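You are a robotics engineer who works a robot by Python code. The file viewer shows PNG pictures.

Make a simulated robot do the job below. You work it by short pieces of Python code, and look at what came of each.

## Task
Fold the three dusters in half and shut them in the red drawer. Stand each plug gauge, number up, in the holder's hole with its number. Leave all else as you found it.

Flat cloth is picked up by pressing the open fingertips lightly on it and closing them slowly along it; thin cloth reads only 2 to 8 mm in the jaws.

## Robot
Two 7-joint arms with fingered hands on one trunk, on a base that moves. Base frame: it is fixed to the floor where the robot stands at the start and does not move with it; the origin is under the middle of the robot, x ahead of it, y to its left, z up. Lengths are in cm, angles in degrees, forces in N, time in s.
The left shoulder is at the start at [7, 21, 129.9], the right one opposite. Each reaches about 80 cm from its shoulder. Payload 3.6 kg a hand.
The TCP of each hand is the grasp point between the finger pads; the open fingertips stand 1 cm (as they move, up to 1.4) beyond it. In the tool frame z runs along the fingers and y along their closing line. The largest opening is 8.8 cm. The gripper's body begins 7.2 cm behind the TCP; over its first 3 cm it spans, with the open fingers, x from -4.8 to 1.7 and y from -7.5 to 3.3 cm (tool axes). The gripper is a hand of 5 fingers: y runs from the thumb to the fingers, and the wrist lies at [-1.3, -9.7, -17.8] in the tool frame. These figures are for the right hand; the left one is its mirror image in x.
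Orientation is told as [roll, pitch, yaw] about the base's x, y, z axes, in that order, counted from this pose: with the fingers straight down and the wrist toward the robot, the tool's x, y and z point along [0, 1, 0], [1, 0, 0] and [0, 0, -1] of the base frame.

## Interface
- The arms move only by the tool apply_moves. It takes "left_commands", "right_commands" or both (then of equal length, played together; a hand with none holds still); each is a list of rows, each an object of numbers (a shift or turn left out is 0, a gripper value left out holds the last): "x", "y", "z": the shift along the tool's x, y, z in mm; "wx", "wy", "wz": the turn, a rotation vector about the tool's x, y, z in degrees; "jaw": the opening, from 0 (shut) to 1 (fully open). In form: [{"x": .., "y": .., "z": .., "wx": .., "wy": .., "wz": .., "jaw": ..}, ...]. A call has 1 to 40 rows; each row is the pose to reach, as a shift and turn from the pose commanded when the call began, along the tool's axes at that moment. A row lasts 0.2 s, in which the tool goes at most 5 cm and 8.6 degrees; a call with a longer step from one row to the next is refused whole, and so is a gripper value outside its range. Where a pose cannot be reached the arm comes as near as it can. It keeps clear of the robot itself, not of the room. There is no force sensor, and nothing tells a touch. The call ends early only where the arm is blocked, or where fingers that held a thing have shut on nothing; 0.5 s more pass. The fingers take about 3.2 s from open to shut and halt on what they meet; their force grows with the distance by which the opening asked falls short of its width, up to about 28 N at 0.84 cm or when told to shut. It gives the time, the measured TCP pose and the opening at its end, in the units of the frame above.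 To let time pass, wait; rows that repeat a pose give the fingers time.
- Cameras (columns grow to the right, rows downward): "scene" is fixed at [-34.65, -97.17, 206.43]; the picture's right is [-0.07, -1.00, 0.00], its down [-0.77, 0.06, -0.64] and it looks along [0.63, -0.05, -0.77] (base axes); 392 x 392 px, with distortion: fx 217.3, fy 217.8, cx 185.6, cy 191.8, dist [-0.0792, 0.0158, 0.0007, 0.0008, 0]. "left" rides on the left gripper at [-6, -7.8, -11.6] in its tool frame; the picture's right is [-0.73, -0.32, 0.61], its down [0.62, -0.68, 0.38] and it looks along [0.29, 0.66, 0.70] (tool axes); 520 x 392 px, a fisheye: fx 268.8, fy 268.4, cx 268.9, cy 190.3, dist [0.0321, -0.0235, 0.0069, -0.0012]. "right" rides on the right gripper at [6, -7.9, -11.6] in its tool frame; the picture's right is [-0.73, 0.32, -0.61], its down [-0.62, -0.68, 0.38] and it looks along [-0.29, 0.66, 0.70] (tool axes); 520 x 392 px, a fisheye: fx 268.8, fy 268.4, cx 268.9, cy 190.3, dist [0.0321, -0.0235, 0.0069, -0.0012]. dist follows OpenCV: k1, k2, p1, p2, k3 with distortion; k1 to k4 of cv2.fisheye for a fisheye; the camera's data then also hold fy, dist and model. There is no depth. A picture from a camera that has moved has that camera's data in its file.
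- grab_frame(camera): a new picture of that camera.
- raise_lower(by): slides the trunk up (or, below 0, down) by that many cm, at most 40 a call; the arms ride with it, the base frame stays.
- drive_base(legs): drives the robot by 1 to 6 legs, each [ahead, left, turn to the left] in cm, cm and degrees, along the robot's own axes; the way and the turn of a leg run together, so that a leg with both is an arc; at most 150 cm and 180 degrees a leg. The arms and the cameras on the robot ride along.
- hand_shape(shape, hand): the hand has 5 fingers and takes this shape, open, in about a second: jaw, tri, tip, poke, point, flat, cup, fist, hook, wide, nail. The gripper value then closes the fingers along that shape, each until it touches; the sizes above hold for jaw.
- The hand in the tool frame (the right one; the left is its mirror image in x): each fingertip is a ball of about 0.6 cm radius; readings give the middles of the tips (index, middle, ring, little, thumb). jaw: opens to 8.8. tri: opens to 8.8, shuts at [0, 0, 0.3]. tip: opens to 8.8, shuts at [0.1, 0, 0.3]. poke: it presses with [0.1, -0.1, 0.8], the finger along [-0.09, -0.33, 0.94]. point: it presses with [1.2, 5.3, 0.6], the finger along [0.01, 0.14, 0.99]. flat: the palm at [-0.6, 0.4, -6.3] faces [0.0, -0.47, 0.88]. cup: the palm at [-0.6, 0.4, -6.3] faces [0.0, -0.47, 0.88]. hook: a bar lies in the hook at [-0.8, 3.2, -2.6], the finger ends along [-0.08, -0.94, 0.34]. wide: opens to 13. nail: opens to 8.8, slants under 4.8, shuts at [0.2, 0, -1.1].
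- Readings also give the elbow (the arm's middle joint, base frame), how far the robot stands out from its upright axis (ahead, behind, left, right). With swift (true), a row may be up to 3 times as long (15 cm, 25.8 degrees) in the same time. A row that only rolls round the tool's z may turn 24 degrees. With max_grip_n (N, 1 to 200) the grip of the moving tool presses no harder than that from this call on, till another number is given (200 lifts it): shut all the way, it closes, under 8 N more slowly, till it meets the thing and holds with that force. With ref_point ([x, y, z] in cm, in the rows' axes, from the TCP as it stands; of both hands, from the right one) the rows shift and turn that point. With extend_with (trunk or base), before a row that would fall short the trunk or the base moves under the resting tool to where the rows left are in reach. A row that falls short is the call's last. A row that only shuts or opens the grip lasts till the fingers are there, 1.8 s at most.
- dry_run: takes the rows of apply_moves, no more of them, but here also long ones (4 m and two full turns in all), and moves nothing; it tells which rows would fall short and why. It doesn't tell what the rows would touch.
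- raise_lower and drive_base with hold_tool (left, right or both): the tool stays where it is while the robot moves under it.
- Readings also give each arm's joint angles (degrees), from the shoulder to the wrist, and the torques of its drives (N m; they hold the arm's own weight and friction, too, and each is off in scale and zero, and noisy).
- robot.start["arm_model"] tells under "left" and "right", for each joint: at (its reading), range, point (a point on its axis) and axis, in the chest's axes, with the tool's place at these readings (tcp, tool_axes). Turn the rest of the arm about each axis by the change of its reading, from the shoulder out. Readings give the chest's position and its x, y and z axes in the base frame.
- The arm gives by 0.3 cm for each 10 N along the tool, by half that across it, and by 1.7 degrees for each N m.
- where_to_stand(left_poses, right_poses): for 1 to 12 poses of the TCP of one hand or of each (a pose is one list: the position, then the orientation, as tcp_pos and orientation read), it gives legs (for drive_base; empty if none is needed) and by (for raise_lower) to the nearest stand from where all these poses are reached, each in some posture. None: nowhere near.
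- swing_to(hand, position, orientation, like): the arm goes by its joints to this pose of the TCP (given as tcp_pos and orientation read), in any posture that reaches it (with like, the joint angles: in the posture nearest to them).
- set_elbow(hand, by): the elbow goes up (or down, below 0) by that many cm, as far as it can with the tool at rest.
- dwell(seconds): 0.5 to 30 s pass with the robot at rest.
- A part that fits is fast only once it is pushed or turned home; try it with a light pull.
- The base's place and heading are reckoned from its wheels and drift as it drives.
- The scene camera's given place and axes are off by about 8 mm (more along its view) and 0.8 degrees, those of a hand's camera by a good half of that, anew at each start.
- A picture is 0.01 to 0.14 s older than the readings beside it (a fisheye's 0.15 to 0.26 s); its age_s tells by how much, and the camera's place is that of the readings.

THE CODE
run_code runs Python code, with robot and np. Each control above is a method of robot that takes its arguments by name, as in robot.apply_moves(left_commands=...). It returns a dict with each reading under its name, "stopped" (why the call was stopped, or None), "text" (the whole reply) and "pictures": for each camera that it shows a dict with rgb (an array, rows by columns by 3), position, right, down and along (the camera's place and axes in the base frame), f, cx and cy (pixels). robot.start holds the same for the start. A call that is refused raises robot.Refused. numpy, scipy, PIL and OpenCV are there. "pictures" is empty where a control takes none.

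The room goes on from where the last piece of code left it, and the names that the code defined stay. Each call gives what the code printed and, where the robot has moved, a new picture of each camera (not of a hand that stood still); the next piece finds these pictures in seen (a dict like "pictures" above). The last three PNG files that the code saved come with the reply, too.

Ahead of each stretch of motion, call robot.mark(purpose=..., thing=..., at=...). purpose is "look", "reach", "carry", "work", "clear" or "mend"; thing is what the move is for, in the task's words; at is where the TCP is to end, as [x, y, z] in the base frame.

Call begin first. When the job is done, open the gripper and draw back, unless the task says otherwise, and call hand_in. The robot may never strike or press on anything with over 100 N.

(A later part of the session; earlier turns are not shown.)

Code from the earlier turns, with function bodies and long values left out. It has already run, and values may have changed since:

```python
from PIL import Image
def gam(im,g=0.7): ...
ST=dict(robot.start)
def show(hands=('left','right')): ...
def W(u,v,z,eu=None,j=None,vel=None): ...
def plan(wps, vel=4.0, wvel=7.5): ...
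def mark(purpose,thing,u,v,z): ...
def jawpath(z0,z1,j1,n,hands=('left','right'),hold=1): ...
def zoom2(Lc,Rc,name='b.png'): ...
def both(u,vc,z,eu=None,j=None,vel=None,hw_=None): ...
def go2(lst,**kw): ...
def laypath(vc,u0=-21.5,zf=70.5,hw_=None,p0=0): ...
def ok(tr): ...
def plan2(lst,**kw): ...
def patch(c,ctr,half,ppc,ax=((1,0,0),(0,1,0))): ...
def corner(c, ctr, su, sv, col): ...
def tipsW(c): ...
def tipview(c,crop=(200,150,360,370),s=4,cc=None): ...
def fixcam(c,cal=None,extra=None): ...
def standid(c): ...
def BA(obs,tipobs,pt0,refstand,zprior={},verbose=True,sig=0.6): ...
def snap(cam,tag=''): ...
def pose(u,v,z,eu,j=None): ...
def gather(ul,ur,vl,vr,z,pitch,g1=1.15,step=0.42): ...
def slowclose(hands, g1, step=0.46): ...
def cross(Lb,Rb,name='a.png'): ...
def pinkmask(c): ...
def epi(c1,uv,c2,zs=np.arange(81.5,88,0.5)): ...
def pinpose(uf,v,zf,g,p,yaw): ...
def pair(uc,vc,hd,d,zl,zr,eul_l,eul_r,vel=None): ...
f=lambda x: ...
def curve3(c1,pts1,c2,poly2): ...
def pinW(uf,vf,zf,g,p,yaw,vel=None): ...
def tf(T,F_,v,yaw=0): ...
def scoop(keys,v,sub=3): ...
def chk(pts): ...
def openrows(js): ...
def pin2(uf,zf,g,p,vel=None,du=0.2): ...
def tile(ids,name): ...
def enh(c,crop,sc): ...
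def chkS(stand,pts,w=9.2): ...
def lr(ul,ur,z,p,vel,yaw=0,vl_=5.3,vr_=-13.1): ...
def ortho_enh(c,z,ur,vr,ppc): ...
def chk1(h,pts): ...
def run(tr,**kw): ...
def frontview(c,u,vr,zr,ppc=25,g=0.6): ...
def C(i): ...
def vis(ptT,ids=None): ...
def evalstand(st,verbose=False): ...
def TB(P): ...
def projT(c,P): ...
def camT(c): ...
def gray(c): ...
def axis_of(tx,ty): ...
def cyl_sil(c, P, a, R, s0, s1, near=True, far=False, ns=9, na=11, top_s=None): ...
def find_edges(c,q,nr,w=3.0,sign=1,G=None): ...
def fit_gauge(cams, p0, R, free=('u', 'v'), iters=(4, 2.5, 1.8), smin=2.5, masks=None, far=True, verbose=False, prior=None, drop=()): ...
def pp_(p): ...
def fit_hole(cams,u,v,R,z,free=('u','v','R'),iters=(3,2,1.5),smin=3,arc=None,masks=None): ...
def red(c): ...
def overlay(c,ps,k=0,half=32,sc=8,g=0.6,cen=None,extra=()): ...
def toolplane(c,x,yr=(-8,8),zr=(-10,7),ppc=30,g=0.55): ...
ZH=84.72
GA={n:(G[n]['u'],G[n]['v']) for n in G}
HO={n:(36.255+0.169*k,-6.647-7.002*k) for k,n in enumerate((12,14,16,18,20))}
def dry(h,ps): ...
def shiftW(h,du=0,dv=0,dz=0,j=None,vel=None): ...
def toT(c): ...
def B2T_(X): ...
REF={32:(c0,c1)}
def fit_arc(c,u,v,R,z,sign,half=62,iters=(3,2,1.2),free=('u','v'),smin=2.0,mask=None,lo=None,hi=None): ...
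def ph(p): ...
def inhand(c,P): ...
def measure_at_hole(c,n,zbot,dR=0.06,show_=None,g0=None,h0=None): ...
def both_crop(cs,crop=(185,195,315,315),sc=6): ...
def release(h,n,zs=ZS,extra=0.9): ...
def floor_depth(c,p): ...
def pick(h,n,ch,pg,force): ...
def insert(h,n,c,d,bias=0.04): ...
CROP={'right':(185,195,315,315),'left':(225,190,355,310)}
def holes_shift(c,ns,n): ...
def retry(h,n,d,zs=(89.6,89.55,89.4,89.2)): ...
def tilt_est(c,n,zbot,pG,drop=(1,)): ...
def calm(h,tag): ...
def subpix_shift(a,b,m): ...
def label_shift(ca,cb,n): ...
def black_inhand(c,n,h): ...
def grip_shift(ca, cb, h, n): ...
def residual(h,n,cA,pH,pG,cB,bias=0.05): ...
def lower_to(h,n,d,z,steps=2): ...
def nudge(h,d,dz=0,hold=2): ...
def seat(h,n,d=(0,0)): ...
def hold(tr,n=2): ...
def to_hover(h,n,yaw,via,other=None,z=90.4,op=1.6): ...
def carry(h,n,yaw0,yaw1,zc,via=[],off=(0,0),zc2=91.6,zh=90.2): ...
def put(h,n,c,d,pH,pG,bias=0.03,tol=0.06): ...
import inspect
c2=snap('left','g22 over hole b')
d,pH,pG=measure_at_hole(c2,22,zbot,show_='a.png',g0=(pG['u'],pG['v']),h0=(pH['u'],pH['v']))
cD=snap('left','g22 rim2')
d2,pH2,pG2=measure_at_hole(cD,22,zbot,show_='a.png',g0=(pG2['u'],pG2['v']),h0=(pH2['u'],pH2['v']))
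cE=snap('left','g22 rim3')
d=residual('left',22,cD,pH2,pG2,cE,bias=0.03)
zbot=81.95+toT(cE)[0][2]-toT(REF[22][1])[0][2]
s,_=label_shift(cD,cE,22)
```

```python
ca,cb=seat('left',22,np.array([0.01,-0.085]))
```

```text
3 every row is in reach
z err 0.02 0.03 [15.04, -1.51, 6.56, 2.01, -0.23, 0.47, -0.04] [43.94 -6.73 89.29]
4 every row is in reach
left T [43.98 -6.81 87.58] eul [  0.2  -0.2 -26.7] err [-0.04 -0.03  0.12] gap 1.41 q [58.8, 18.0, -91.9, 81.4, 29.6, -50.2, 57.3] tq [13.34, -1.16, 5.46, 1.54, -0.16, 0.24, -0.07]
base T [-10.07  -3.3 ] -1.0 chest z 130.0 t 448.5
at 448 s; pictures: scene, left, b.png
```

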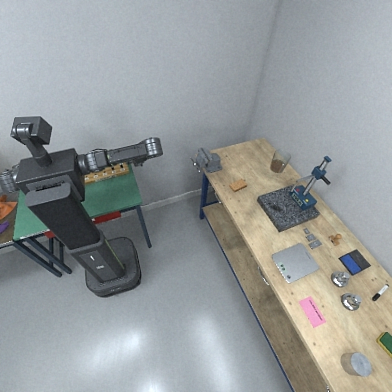

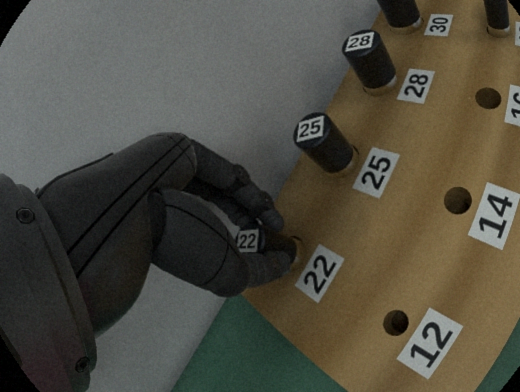

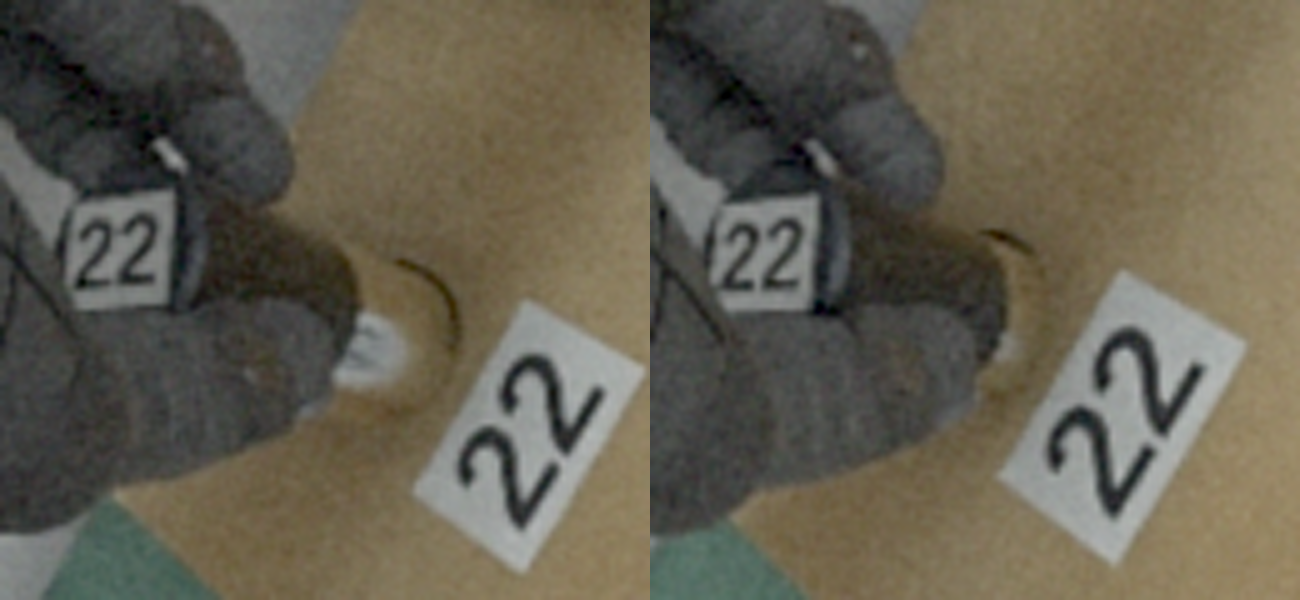

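```python
mark('clear','plug gauge 22',*HO[22],91.5); release('left',22,zs=87.55,extra=0.8)
ch,pg=to_hover('left',16,-12,[shiftW('left',0,0,3.2,vel=1.8),W(43.0,-5.2,92.3,(0,0,-26),vel=3)],op=1.5)
```

```text
13 every row is in reach
left T [29.63 17.23 90.45] eul [  0.2   0.2 -11.9] err [-0.08  0.05  0.05] gap 3.04 q [48.9, 67.3, -92.7, 127.4, 12.1, -54.0, 76.1] tq [8.34, 3.6, 4.9, 2.41, -0.26, 0.12, -0.02]
base T [-10.07  -3.3 ] -1.0 chest z 130.01 t 453.4
u=29.670 v=17.140 zb=84.750 L=3.200 dR=-0.033 tx=0.000 ty=0.000 rms=0.138 n=29 inhand [-0.1   0.08  5.7 ] [[-0.68, 2.1, 0.4], [0.71, 2.09, 0.33], [2.13, -0.59, -4.67], [3.13, -0.76, -5.16], [-0.03, -2.2, 0.16]]
at 453 s; pictures: scene, left, a.png
```

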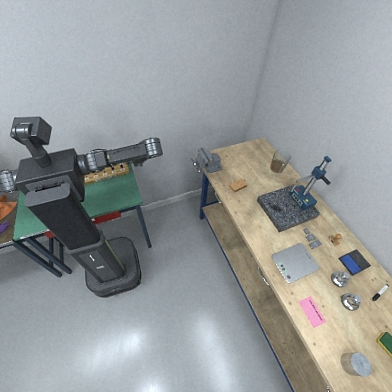

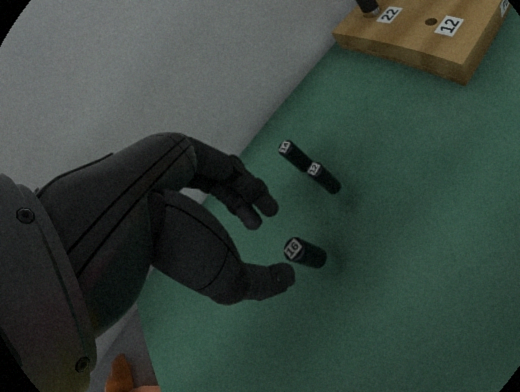

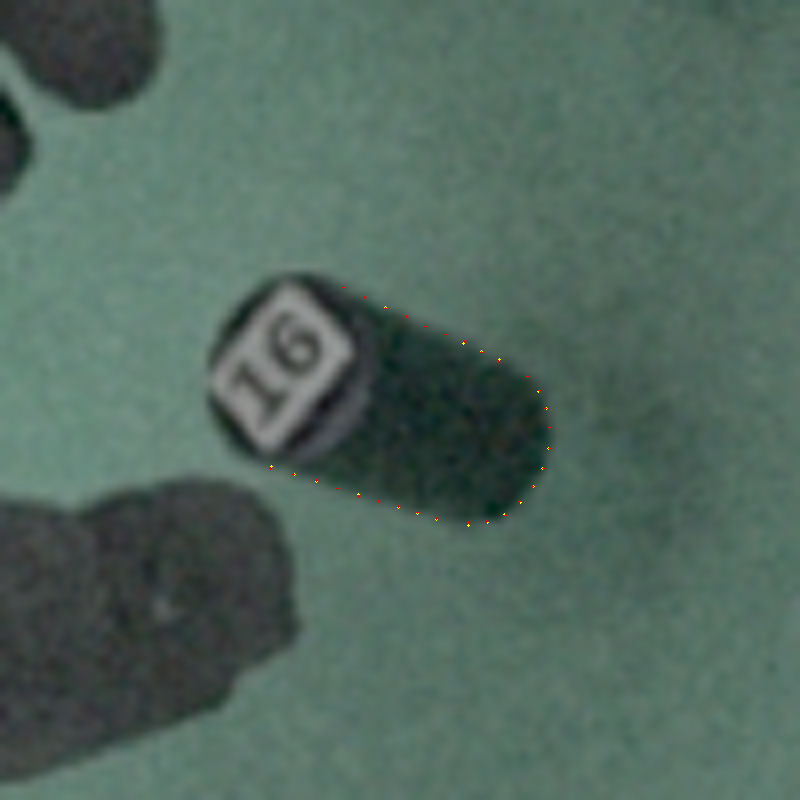

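```python
c0,c1=pick('left',16,ch,pg,10); c2,d,pH,pG=carry('left',16,-12,-27,93.3,via=[(29.9,10.5,93.7,-15)],off=(-0.08,-0.1))
Image.fromarray(both_crop([c0,c1,c2],CROP['left'],4)).save('b.png')
```

```text
3 every row is in reach
gap 0.93 [[-0.73, 0.69, 0.31], [0.77, 0.89, 0.36]] [-0.02, -1.45, 0.13] [29.51 17.03 86.78]
19 every row is in reach
left T [ 36.51 -20.81  90.13] eul [ -0.1  -0.1 -27. ] err [-0.   -0.06 -0.07] gap 0.86 q [55.1, -1.6, -90.4, 78.7, 22.0, -65.2, 65.4] tq [13.76, -3.88, 5.72, 2.69, -0.34, 0.27, -0.01]
base T [-10.07  -3.3 ] -1.0 chest z 130.1 t 461.0
hole u=36.760 v=-20.626 R=0.860 z=84.720 rms=0.002 n=36 | foot u=36.741 v=-20.668 R=0.800 z=85.300 rms=0.222 n=32 | corr [0.02 0.04] | inhand [0.24 0.13 4.83]
at 461 s; pictures: scene, left, a.png, b.png
```

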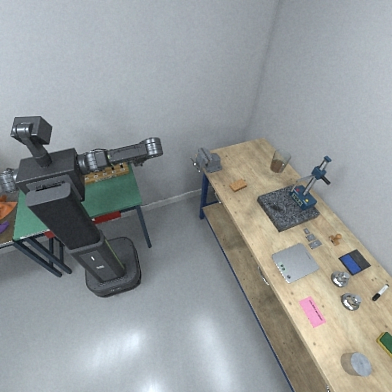

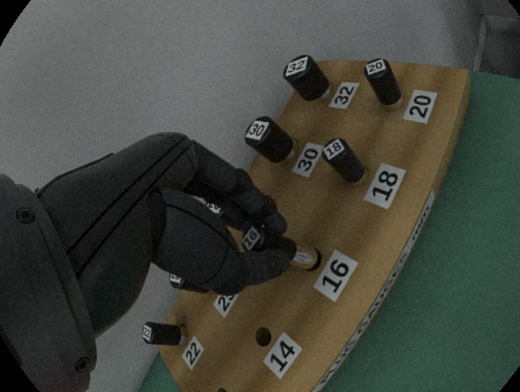

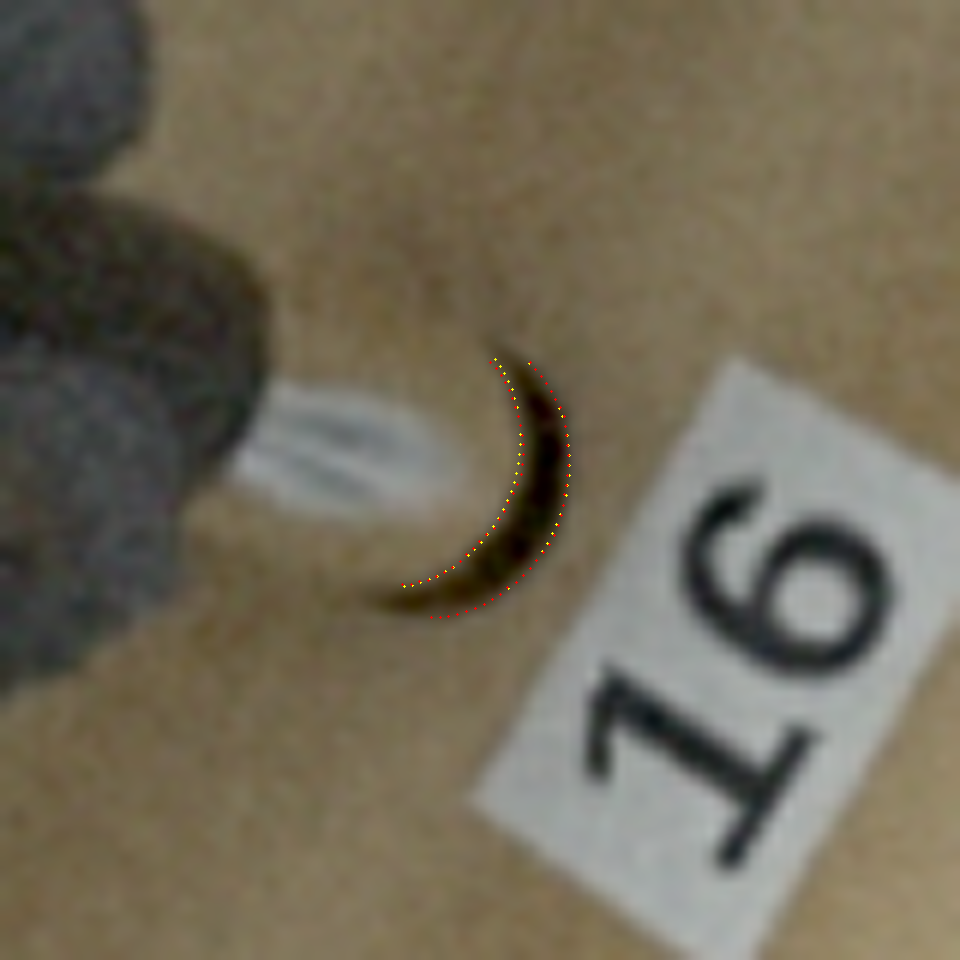

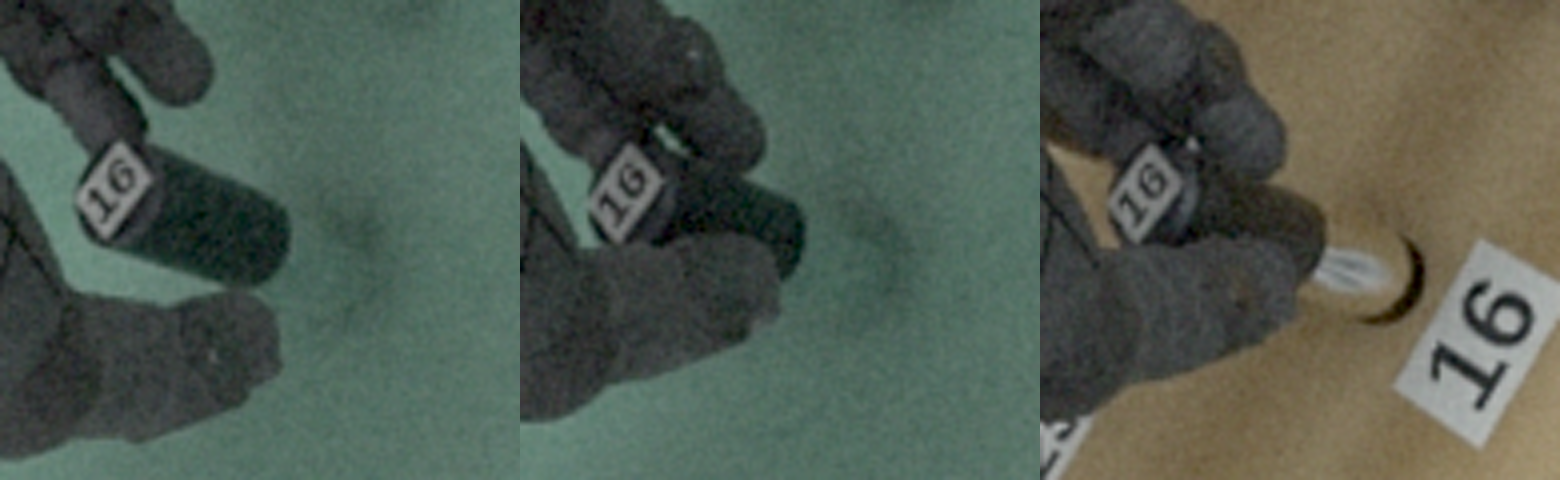

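```python
def put2(h,n,c,d,pH,pG,bias=0.03,tol=0.1):
    vd=np.array(HO[n])-camT(c)[:2]; vd/=np.linalg.norm(vd); d=np.array(d)+bias*vd
    nudge(h,d,(ZH+0.33)-pG['z'],2)
    cD=snap(h,f'g{n} rim'); r=residual(h,n,c,pH,pG,cD,bias=bias)
    zb=81.95+toT(cD)[0][2]-toT(REF[n][1])[0][2]; s,_=label_shift(c,cD,n)
    d2,pH2,pG2=measure_at_hole(cD,n,zb,show_='a.png',g0=(pG['u']+d[0],pG['v']+d[1]),h0=(pH['u']+s[0],pH['v']+s[1]))
    globals().update(cD=cD,d2=d2,pH2=pH2,pG2=pG2)
    m=0.5*(r+d2+bias*vd); print('mean',m.round(3))
    if np.linalg.norm(m)>tol or np.linalg.norm(r-d2-bias*vd)>0.12:
        Image.fromarray(both_crop([c,cD],CROP[h])).save('b.png'); print('NOT SEATED: still off'); return None,None
    return seat(h,n,m*0.9)
ca,cb=put2('left',16,c2,d,pH,pG)
```

```text
3 every row is in reach
label [-0.   -0.03] 0.987 grip shift [-0. -0.] 0.983 foot z 0.37 residual [ 0.03 -0.11]
hole u=36.740 v=-20.639 R=0.860 z=84.720 rms=0.145 n=36 | foot u=36.741 v=-20.577 R=0.800 z=85.090 rms=0.191 n=32 | corr [-0.   -0.06] | inhand [0.2  0.14 4.83]
mean [ 0.03 -0.08]
3 every row is in reach
z err -0.03 -0.02 [13.88, -4.29, 5.56, 2.42, -0.3, 0.34, 0.01] [ 36.59 -20.79  89.17]
4 every row is in reach
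left T [ 36.58 -20.81  87.51] eul [ -0.1  -0.1 -27. ] err [-0.01 -0.03  0.12] gap 0.86 q [53.6, -2.6, -92.4, 74.1, 20.6, -61.2, 66.3] tq [11.77, -3.64, 4.73, 1.87, -0.23, 0.13, -0.05]
base T [-10.07  -3.3 ] -1.0 chest z 130.11 t 463.8
at 464 s; pictures: scene, left, a.png, b.png
```

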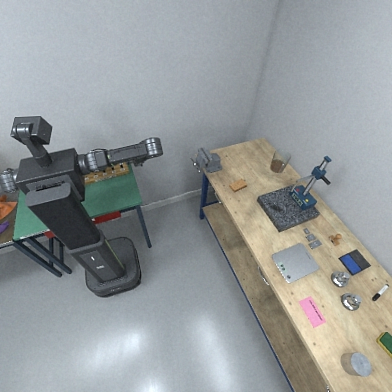

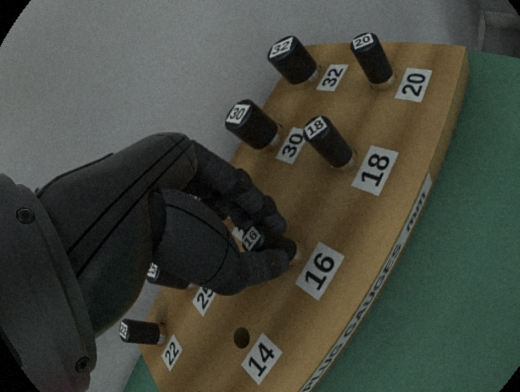

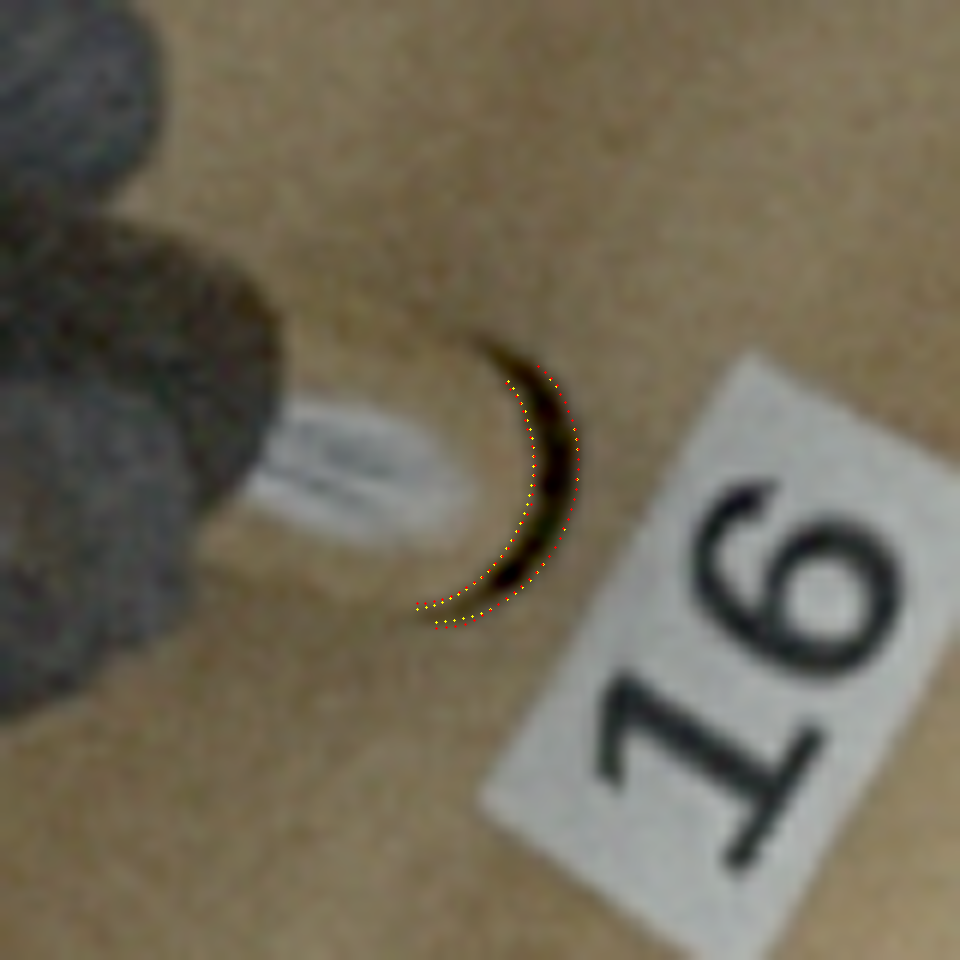

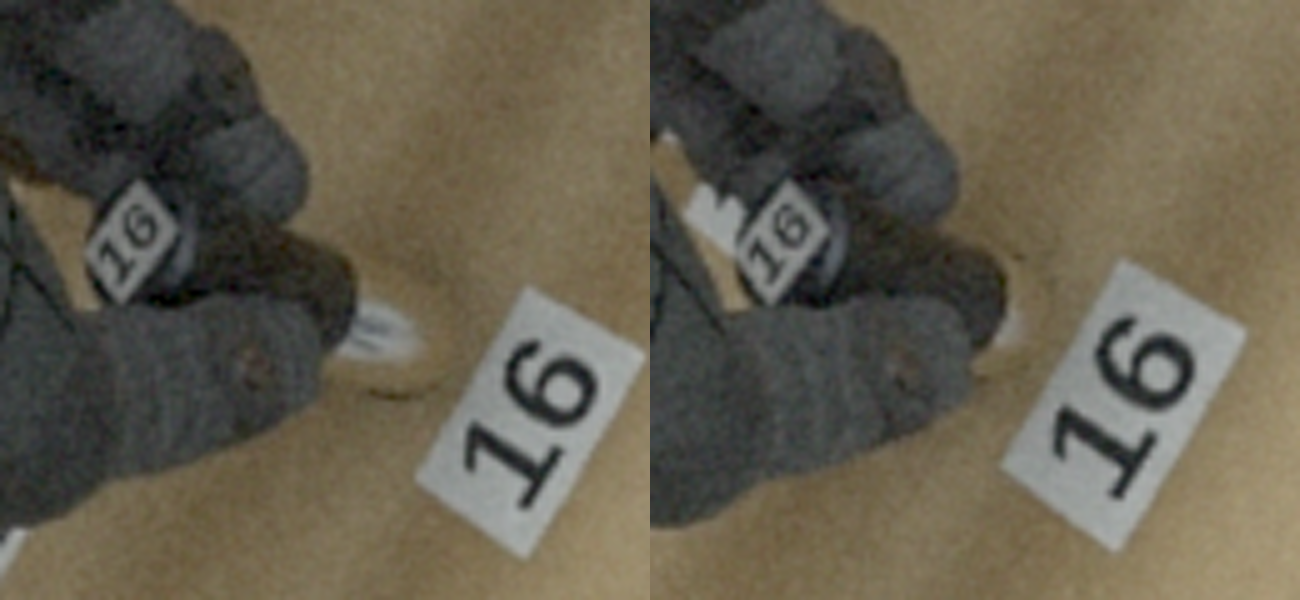

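```python
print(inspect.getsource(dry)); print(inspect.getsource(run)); print(GA[14],GA[12])
for y in (-40,-48):
    tr=plan({'left':[shiftW('left',0,0,4.5),W(36.5,12.7,92.3,(0,0,y)),W(36.5,12.7,86.8,(0,0,y))]})
    print(y,dry(tr))
# refine the positions of 14 and 12 from the last hover picture
for n in (14,12):
    p=fit_gauge([ch],dict(u=GA[n][0],v=GA[n][1],dR=-.025),n/20,free=('u','v'),far=False); print(n,pp_(p))
```

```text
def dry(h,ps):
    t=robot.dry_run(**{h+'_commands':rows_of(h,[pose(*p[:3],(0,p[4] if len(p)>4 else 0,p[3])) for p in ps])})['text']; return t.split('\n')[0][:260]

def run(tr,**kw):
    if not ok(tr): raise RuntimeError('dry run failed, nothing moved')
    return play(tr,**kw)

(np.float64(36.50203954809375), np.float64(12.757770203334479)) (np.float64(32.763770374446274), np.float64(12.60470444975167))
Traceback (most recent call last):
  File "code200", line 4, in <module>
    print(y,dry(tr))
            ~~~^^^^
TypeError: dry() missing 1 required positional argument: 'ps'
at 464 s; pictures: none, as the robot has not moved
```

```python
for y in (-40,-48):
    print(y,dry('left',[(36.6,-20.8,92.3,-27),(36.5,12.7,92.3,y),(36.5,12.7,86.8,y)]))
for n in (14,12):
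    try:
        p=fit_gauge([ch],dict(u=GA[n][0],v=GA[n][1],dR=-.025),n/20,free=('u','v'),far=False); print(n,pp_(p))
    except Exception as e: print(e)
im=Image.fromarray(gam(ch['rgb'],0.6) if False else ch['rgb']).crop((265,125,355,205)).resize((900,800),Image.BICUBIC); im.save('a.png')
```

```text
-40 every row is in reach
-48 every row is in reach
14 u=36.639 v=12.728 zb=84.750 L=3.200 dR=-0.025 tx=0.000 ty=0.000 rms=0.171 n=29
12 u=32.780 v=12.563 zb=84.750 L=3.200 dR=-0.025 tx=0.000 ty=0.000 rms=0.291 n=29
at 464 s; pictures: scene, a.png
```

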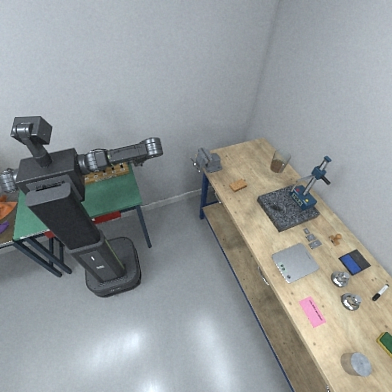

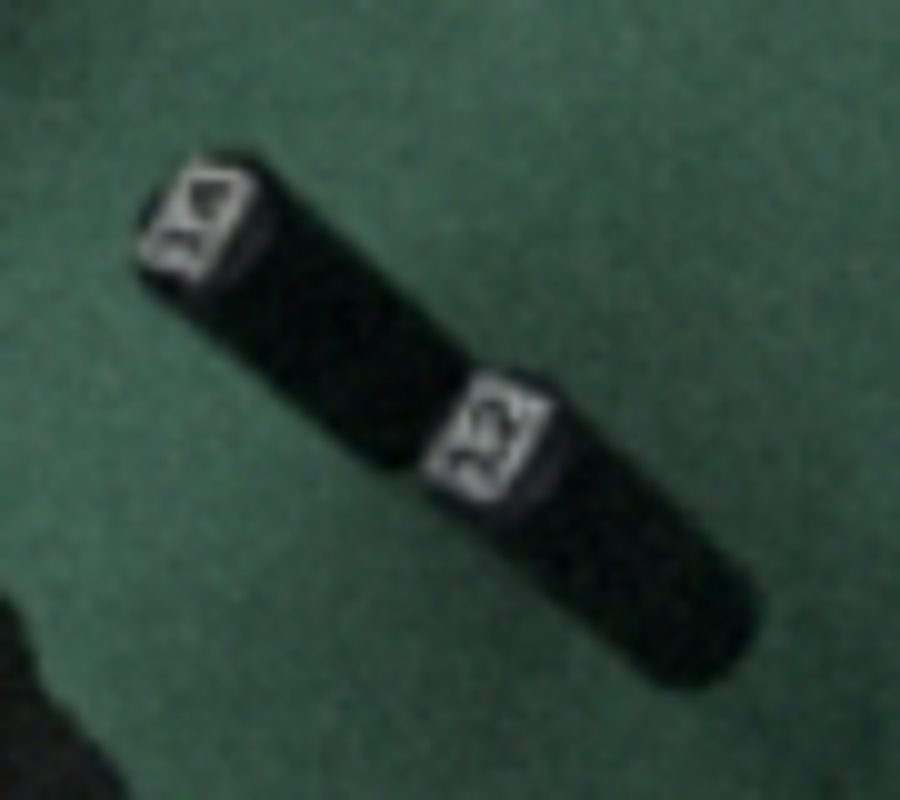

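```python
GA[14]=(36.58,12.74); GA[12]=(32.77,12.58)
mark('clear','plug gauge 16',*HO[16],91.5); release('left',16,zs=87.5,extra=0.9)
ch,pg=to_hover('left',14,-48,[shiftW('left',0,0,3.2,vel=1.8),W(36.6,-18.8,92.3,(0,0,-28),vel=3)],op=1.4)
```

```text
15 every row is in reach
left T [36.51 12.82 90.46] eul [  0.1   0.1 -47.9] err [-0.07  0.08  0.06] gap 2.69 q [65.9, 57.3, -101.2, 107.8, 53.1, -29.1, 19.4] tq [11.71, 2.24, 6.05, 1.72, 0.01, 0.41, 0.02]
base T [-10.07  -3.3 ] -1.0 chest z 129.96 t 469.2
u=36.523 v=12.641 zb=84.750 L=3.200 dR=-0.029 tx=0.000 ty=0.000 rms=0.145 n=29 inhand [-0.12  0.16  5.71] [[-0.73, 1.9, 0.35], [0.84, 1.99, 0.37], [2.09, -0.63, -4.69], [2.99, -0.69, -5.22], [0.03, -2.01, 0.22]]
at 469 s; pictures: scene, left, a.png
```

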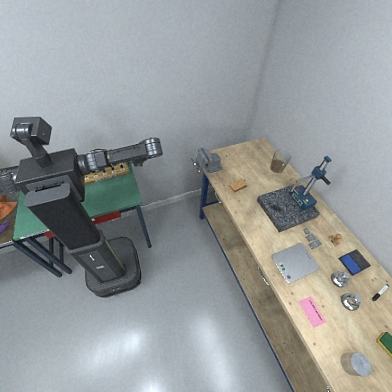

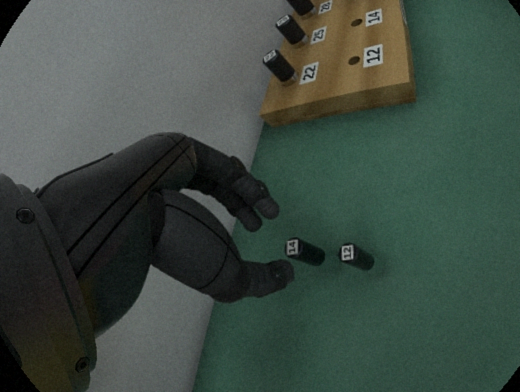

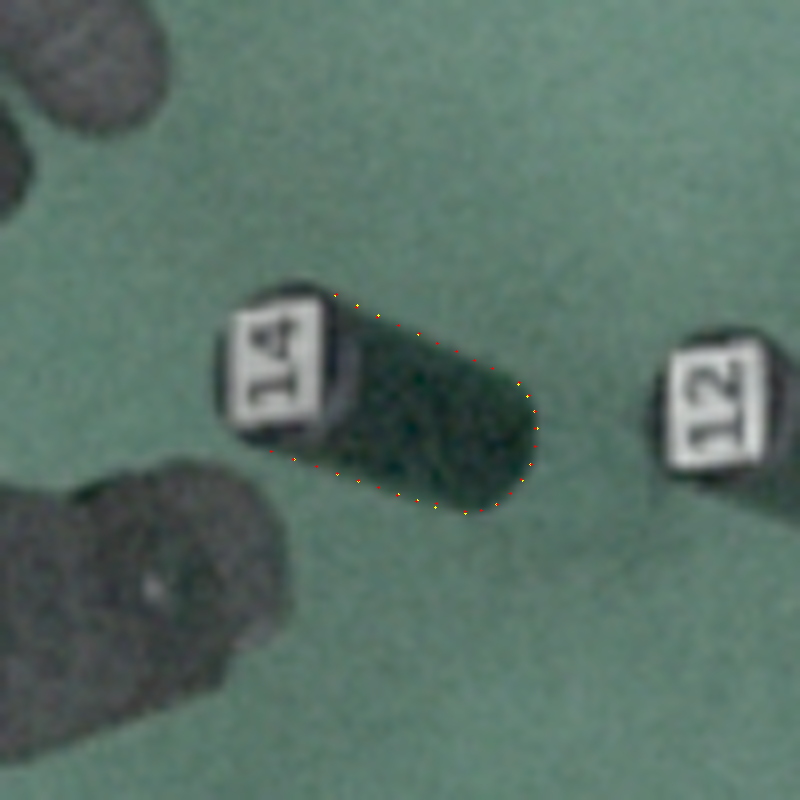

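```python
c0,c1=pick('left',14,ch,pg,8)
Image.fromarray(both_crop([c0,c1],CROP['left'],4)).save('b.png')
assert 0.3<ST['left_finger_gap']<1.6
c2,d,pH,pG=carry('left',14,-48,-27,92.2,off=(-0.06,-0.1))
Image.fromarray(both_crop([c0,c1,c2],CROP['left'],4)).save('b.png')
```

```text
3 every row is in reach
gap 0.32 [[-0.8, 0.69, 0.38], [0.69, 0.85, 0.31]] [0.03, -1.04, 0.38] [36.34 12.65 86.86]
15 every row is in reach
left T [ 36.33 -13.8   90.23] eul [ -0.1   0.  -27.1] err [-0.03 -0.05  0.03] gap 0.38 q [55.1, 11.6, -90.4, 92.6, 21.9, -65.9, 65.6] tq [12.84, -2.63, 5.93, 2.57, -0.39, 0.33, 0.01]
base T [-10.07  -3.3 ] -1.0 chest z 130.03 t 475.3
hole u=36.531 v=-13.669 R=0.760 z=84.720 rms=0.153 n=36 | foot u=36.648 v=-13.700 R=0.700 z=85.320 rms=0.224 n=32 | corr [-0.12  0.03] | inhand [0.24 0.23 4.91]
at 475 s; pictures: scene, left, a.png, b.png
```

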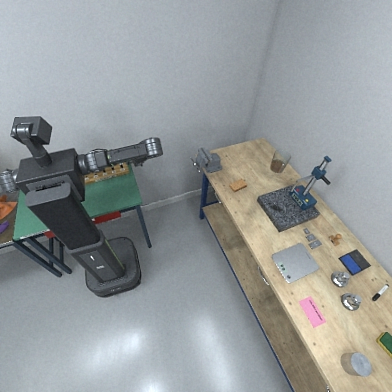

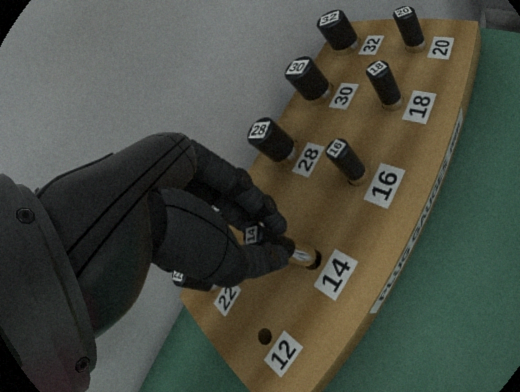

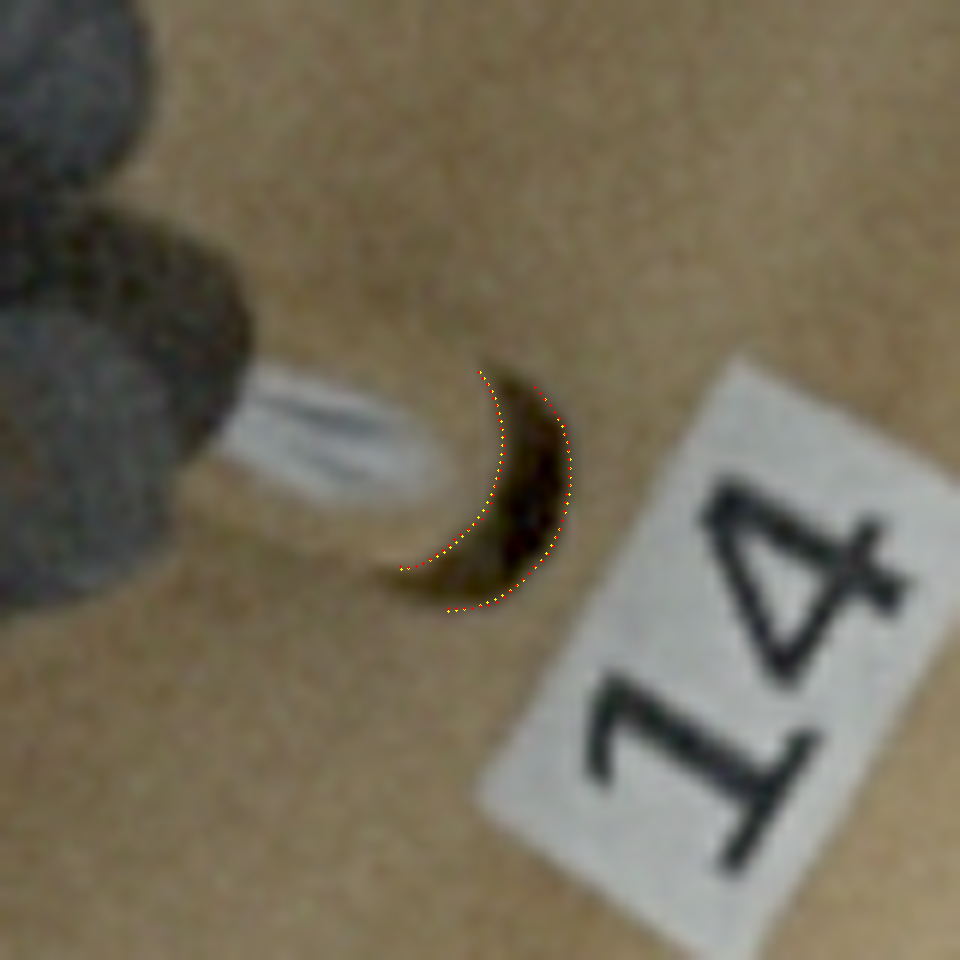

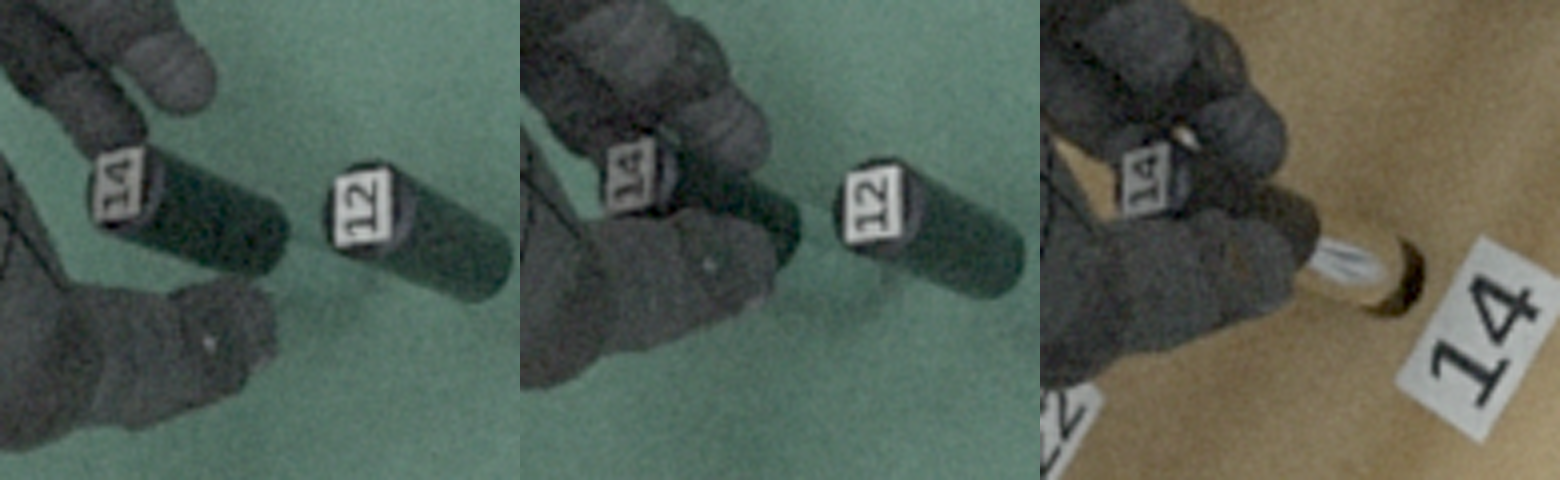

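```python
ca,cb=put2('left',14,c2,d,pH,pG)
```

```text
3 every row is in reach
label [-0.    0.05] 0.991 grip shift [0. 0.] 0.964 foot z 0.3 residual [-0.04  0.03]
hole u=36.526 v=-13.626 R=0.760 z=84.720 rms=0.012 n=36 | foot u=36.590 v=-13.630 R=0.700 z=85.020 rms=0.307 n=32 | corr [-0.06  0.  ] | inhand [0.25 0.22 4.91]
mean [-0.04  0.02]
3 every row is in reach
z err -0.0 0.08 [12.62, -2.7, 5.68, 2.51, -0.35, 0.34, 0.01] [ 36.22 -13.72  89.35]
4 every row is in reach
left T [ 36.21 -13.67  87.59] eul [ -0.1  -0.1 -27.1] err [-0.03  0.02  0.12] gap 0.38 q [52.6, 11.0, -91.2, 89.0, 19.3, -62.6, 65.8] tq [11.69, -1.73, 5.0, 2.79, -0.17, 0.08, 0.01]
base T [-10.07  -3.3 ] -1.0 chest z 130.03 t 478.0
at 478 s; pictures: scene, left, a.png, b.png
```

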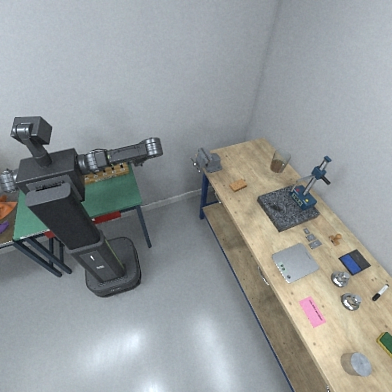

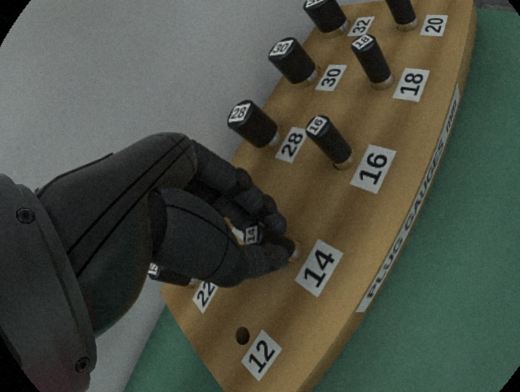

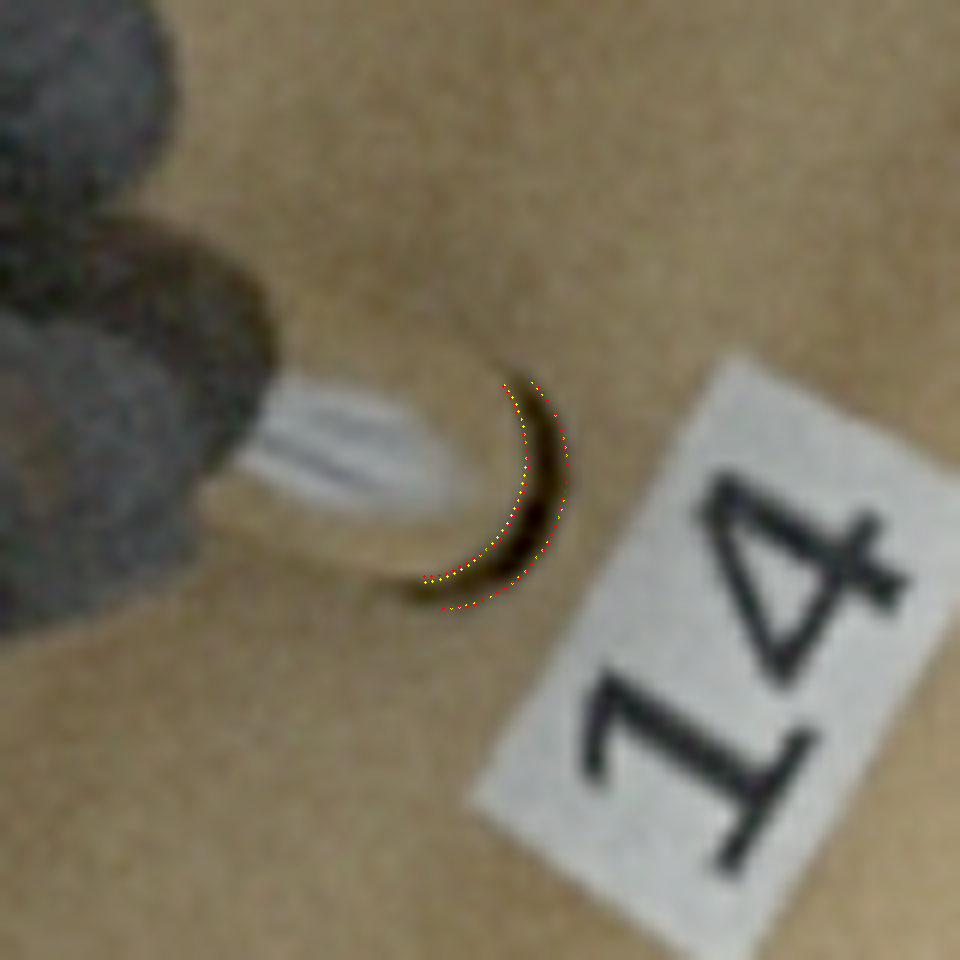

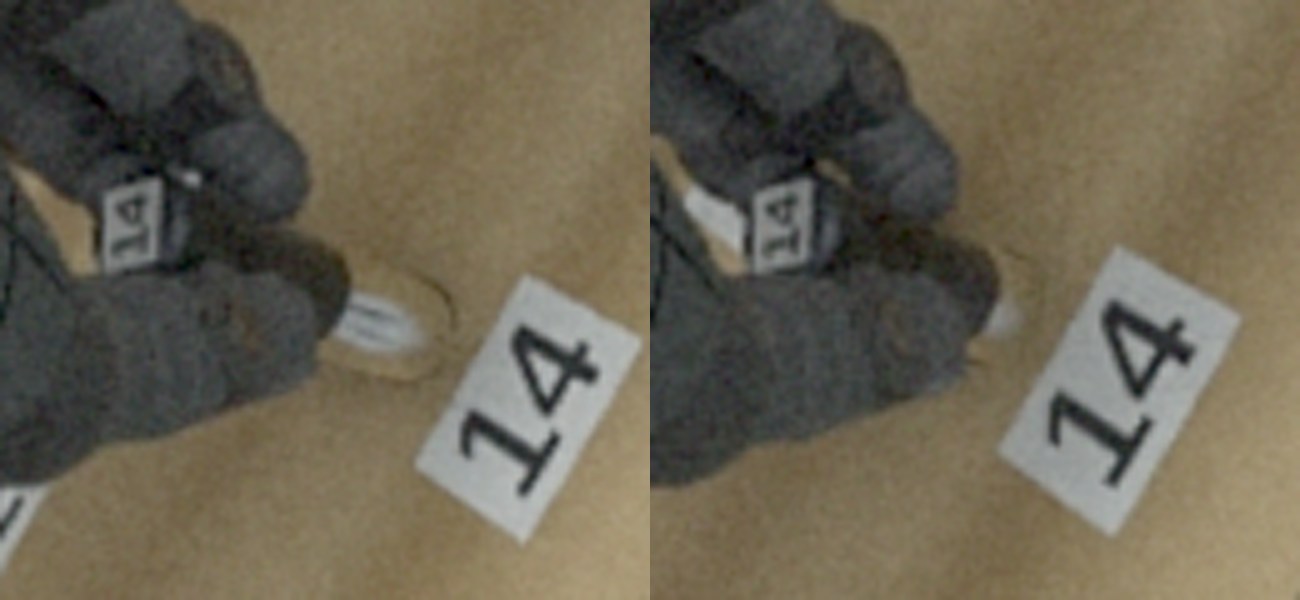

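```python
mark('clear','plug gauge 14',*HO[14],91.5); release('left',14,zs=87.55,extra=0.8)
ch,pg=to_hover('left',12,-27,[shiftW('left',0,0,3.2,vel=1.8),W(36.0,-11.8,92.3,(0,0,-27),vel=3)],op=1.3)
```

```text
13 every row is in reach
left T [32.67 12.63 90.45] eul [ -0.2  -0.1 -27.1] err [-0.1   0.05  0.05] gap 2.27 q [52.9, 60.1, -92.1, 120.4, 22.5, -46.0, 58.3] tq [9.0, 2.66, 5.38, 2.1, -0.22, 0.2, 0.0]
base T [-10.07  -3.3 ] -1.0 chest z 130.06 t 482.8
u=32.739 v=12.516 zb=84.750 L=3.200 dR=-0.031 tx=0.000 ty=0.000 rms=0.132 n=29 inhand [-0.05  0.11  5.7 ] [[-0.84, 1.82, 0.29], [0.82, 1.8, 0.28], [2.16, -0.56, -4.62], [3.05, -0.5, -5.19], [0.0, -1.88, 0.22]]
at 483 s; pictures: scene, left, a.png
```

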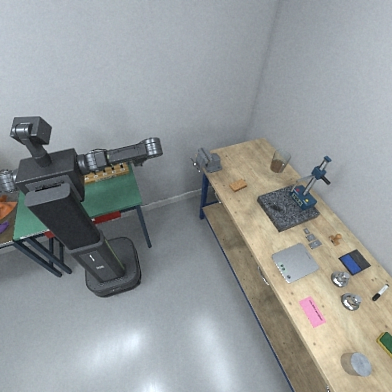

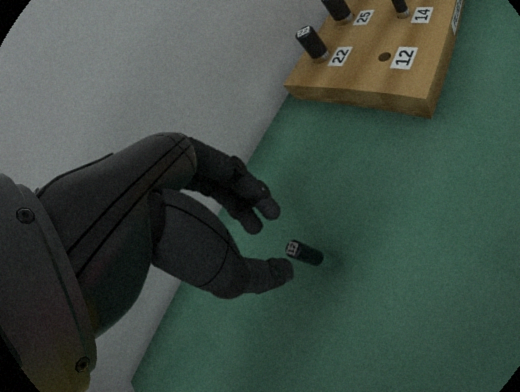

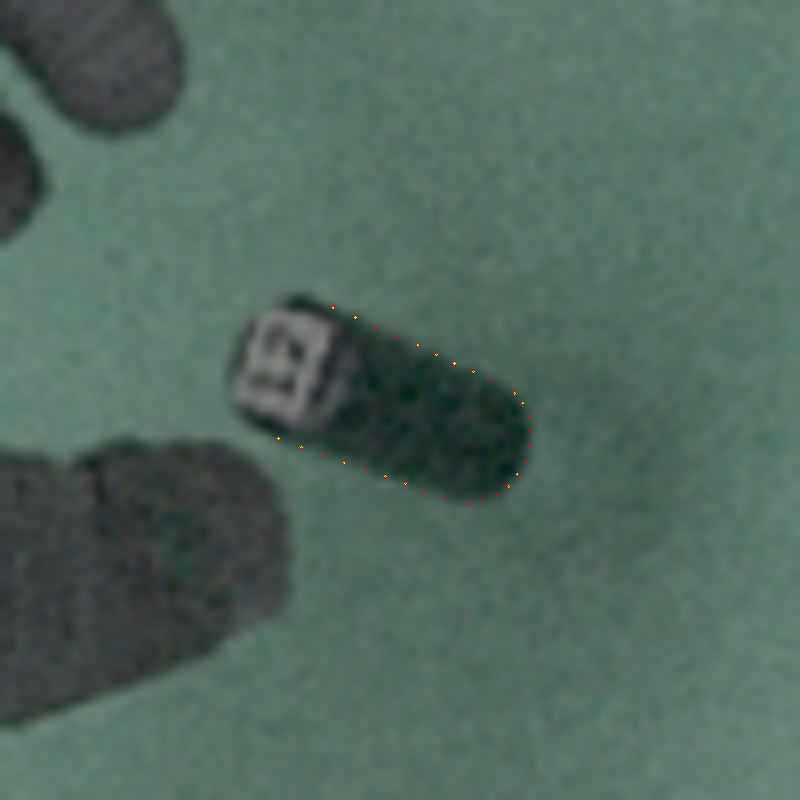

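```python
c0,c1=pick('left',12,ch,pg,7)
Image.fromarray(both_crop([c0,c1],CROP['left'],6)).save('b.png')
```

```text
3 every row is in reach
gap 0.38 [[-0.7, 0.91, 0.24], [0.82, 0.95, 0.34]] [0.02, -0.79, 0.32] [32.55 12.49 86.85]
at 486 s; pictures: scene, left, b.png
```

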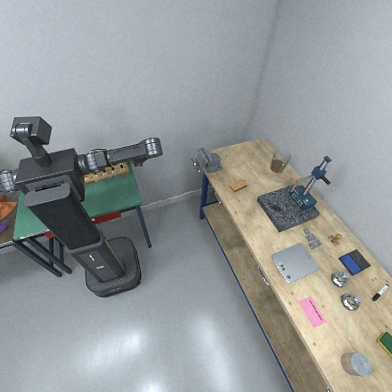

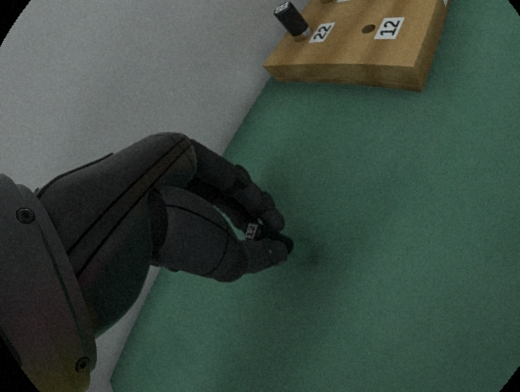

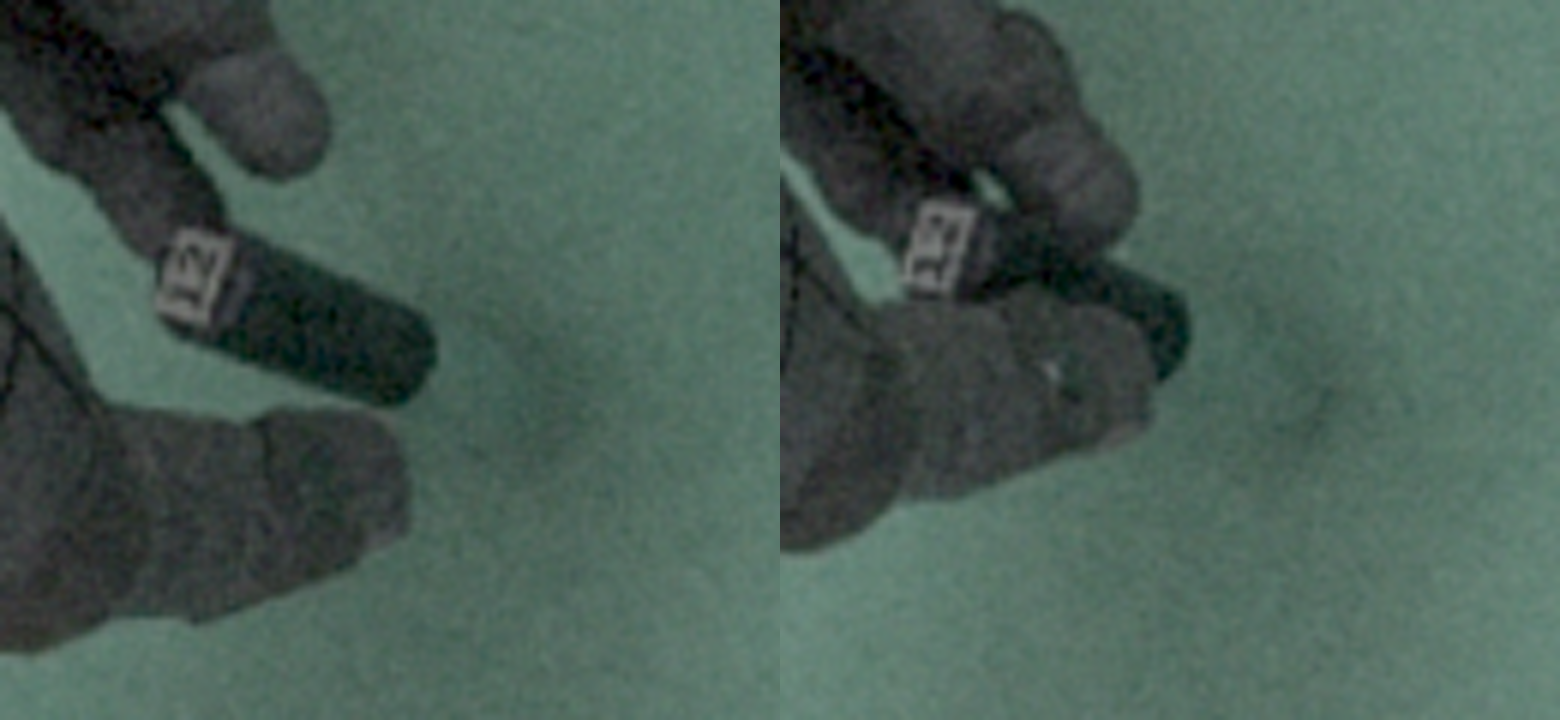

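```python
c2,d,pH,pG=carry('left',12,-27,-27,92.0,off=(-0.25,-0.05))
Image.fromarray(both_crop([c0,c1,c2],CROP['left'],4)).save('b.png')
```

```text
13 every row is in reach
left T [36.   -6.76 90.23] eul [ -0.1  -0.1 -27.1] err [-0.   -0.06  0.03] gap 0.13 q [54.7, 24.4, -90.2, 103.1, 21.9, -63.8, 64.5] tq [12.25, -0.93, 5.91, 2.66, -0.37, 0.31, 0.01]
base T [-10.07  -3.3 ] -1.0 chest z 129.96 t 488.5
hole u=36.314 v=-6.668 R=0.660 z=84.720 rms=0.150 n=36 | foot u=36.298 v=-6.804 R=0.600 z=85.330 rms=0.256 n=32 | corr [0.02 0.14] | inhand [0.1  0.28 4.9 ]
at 489 s; pictures: scene, left, a.png, b.png
```

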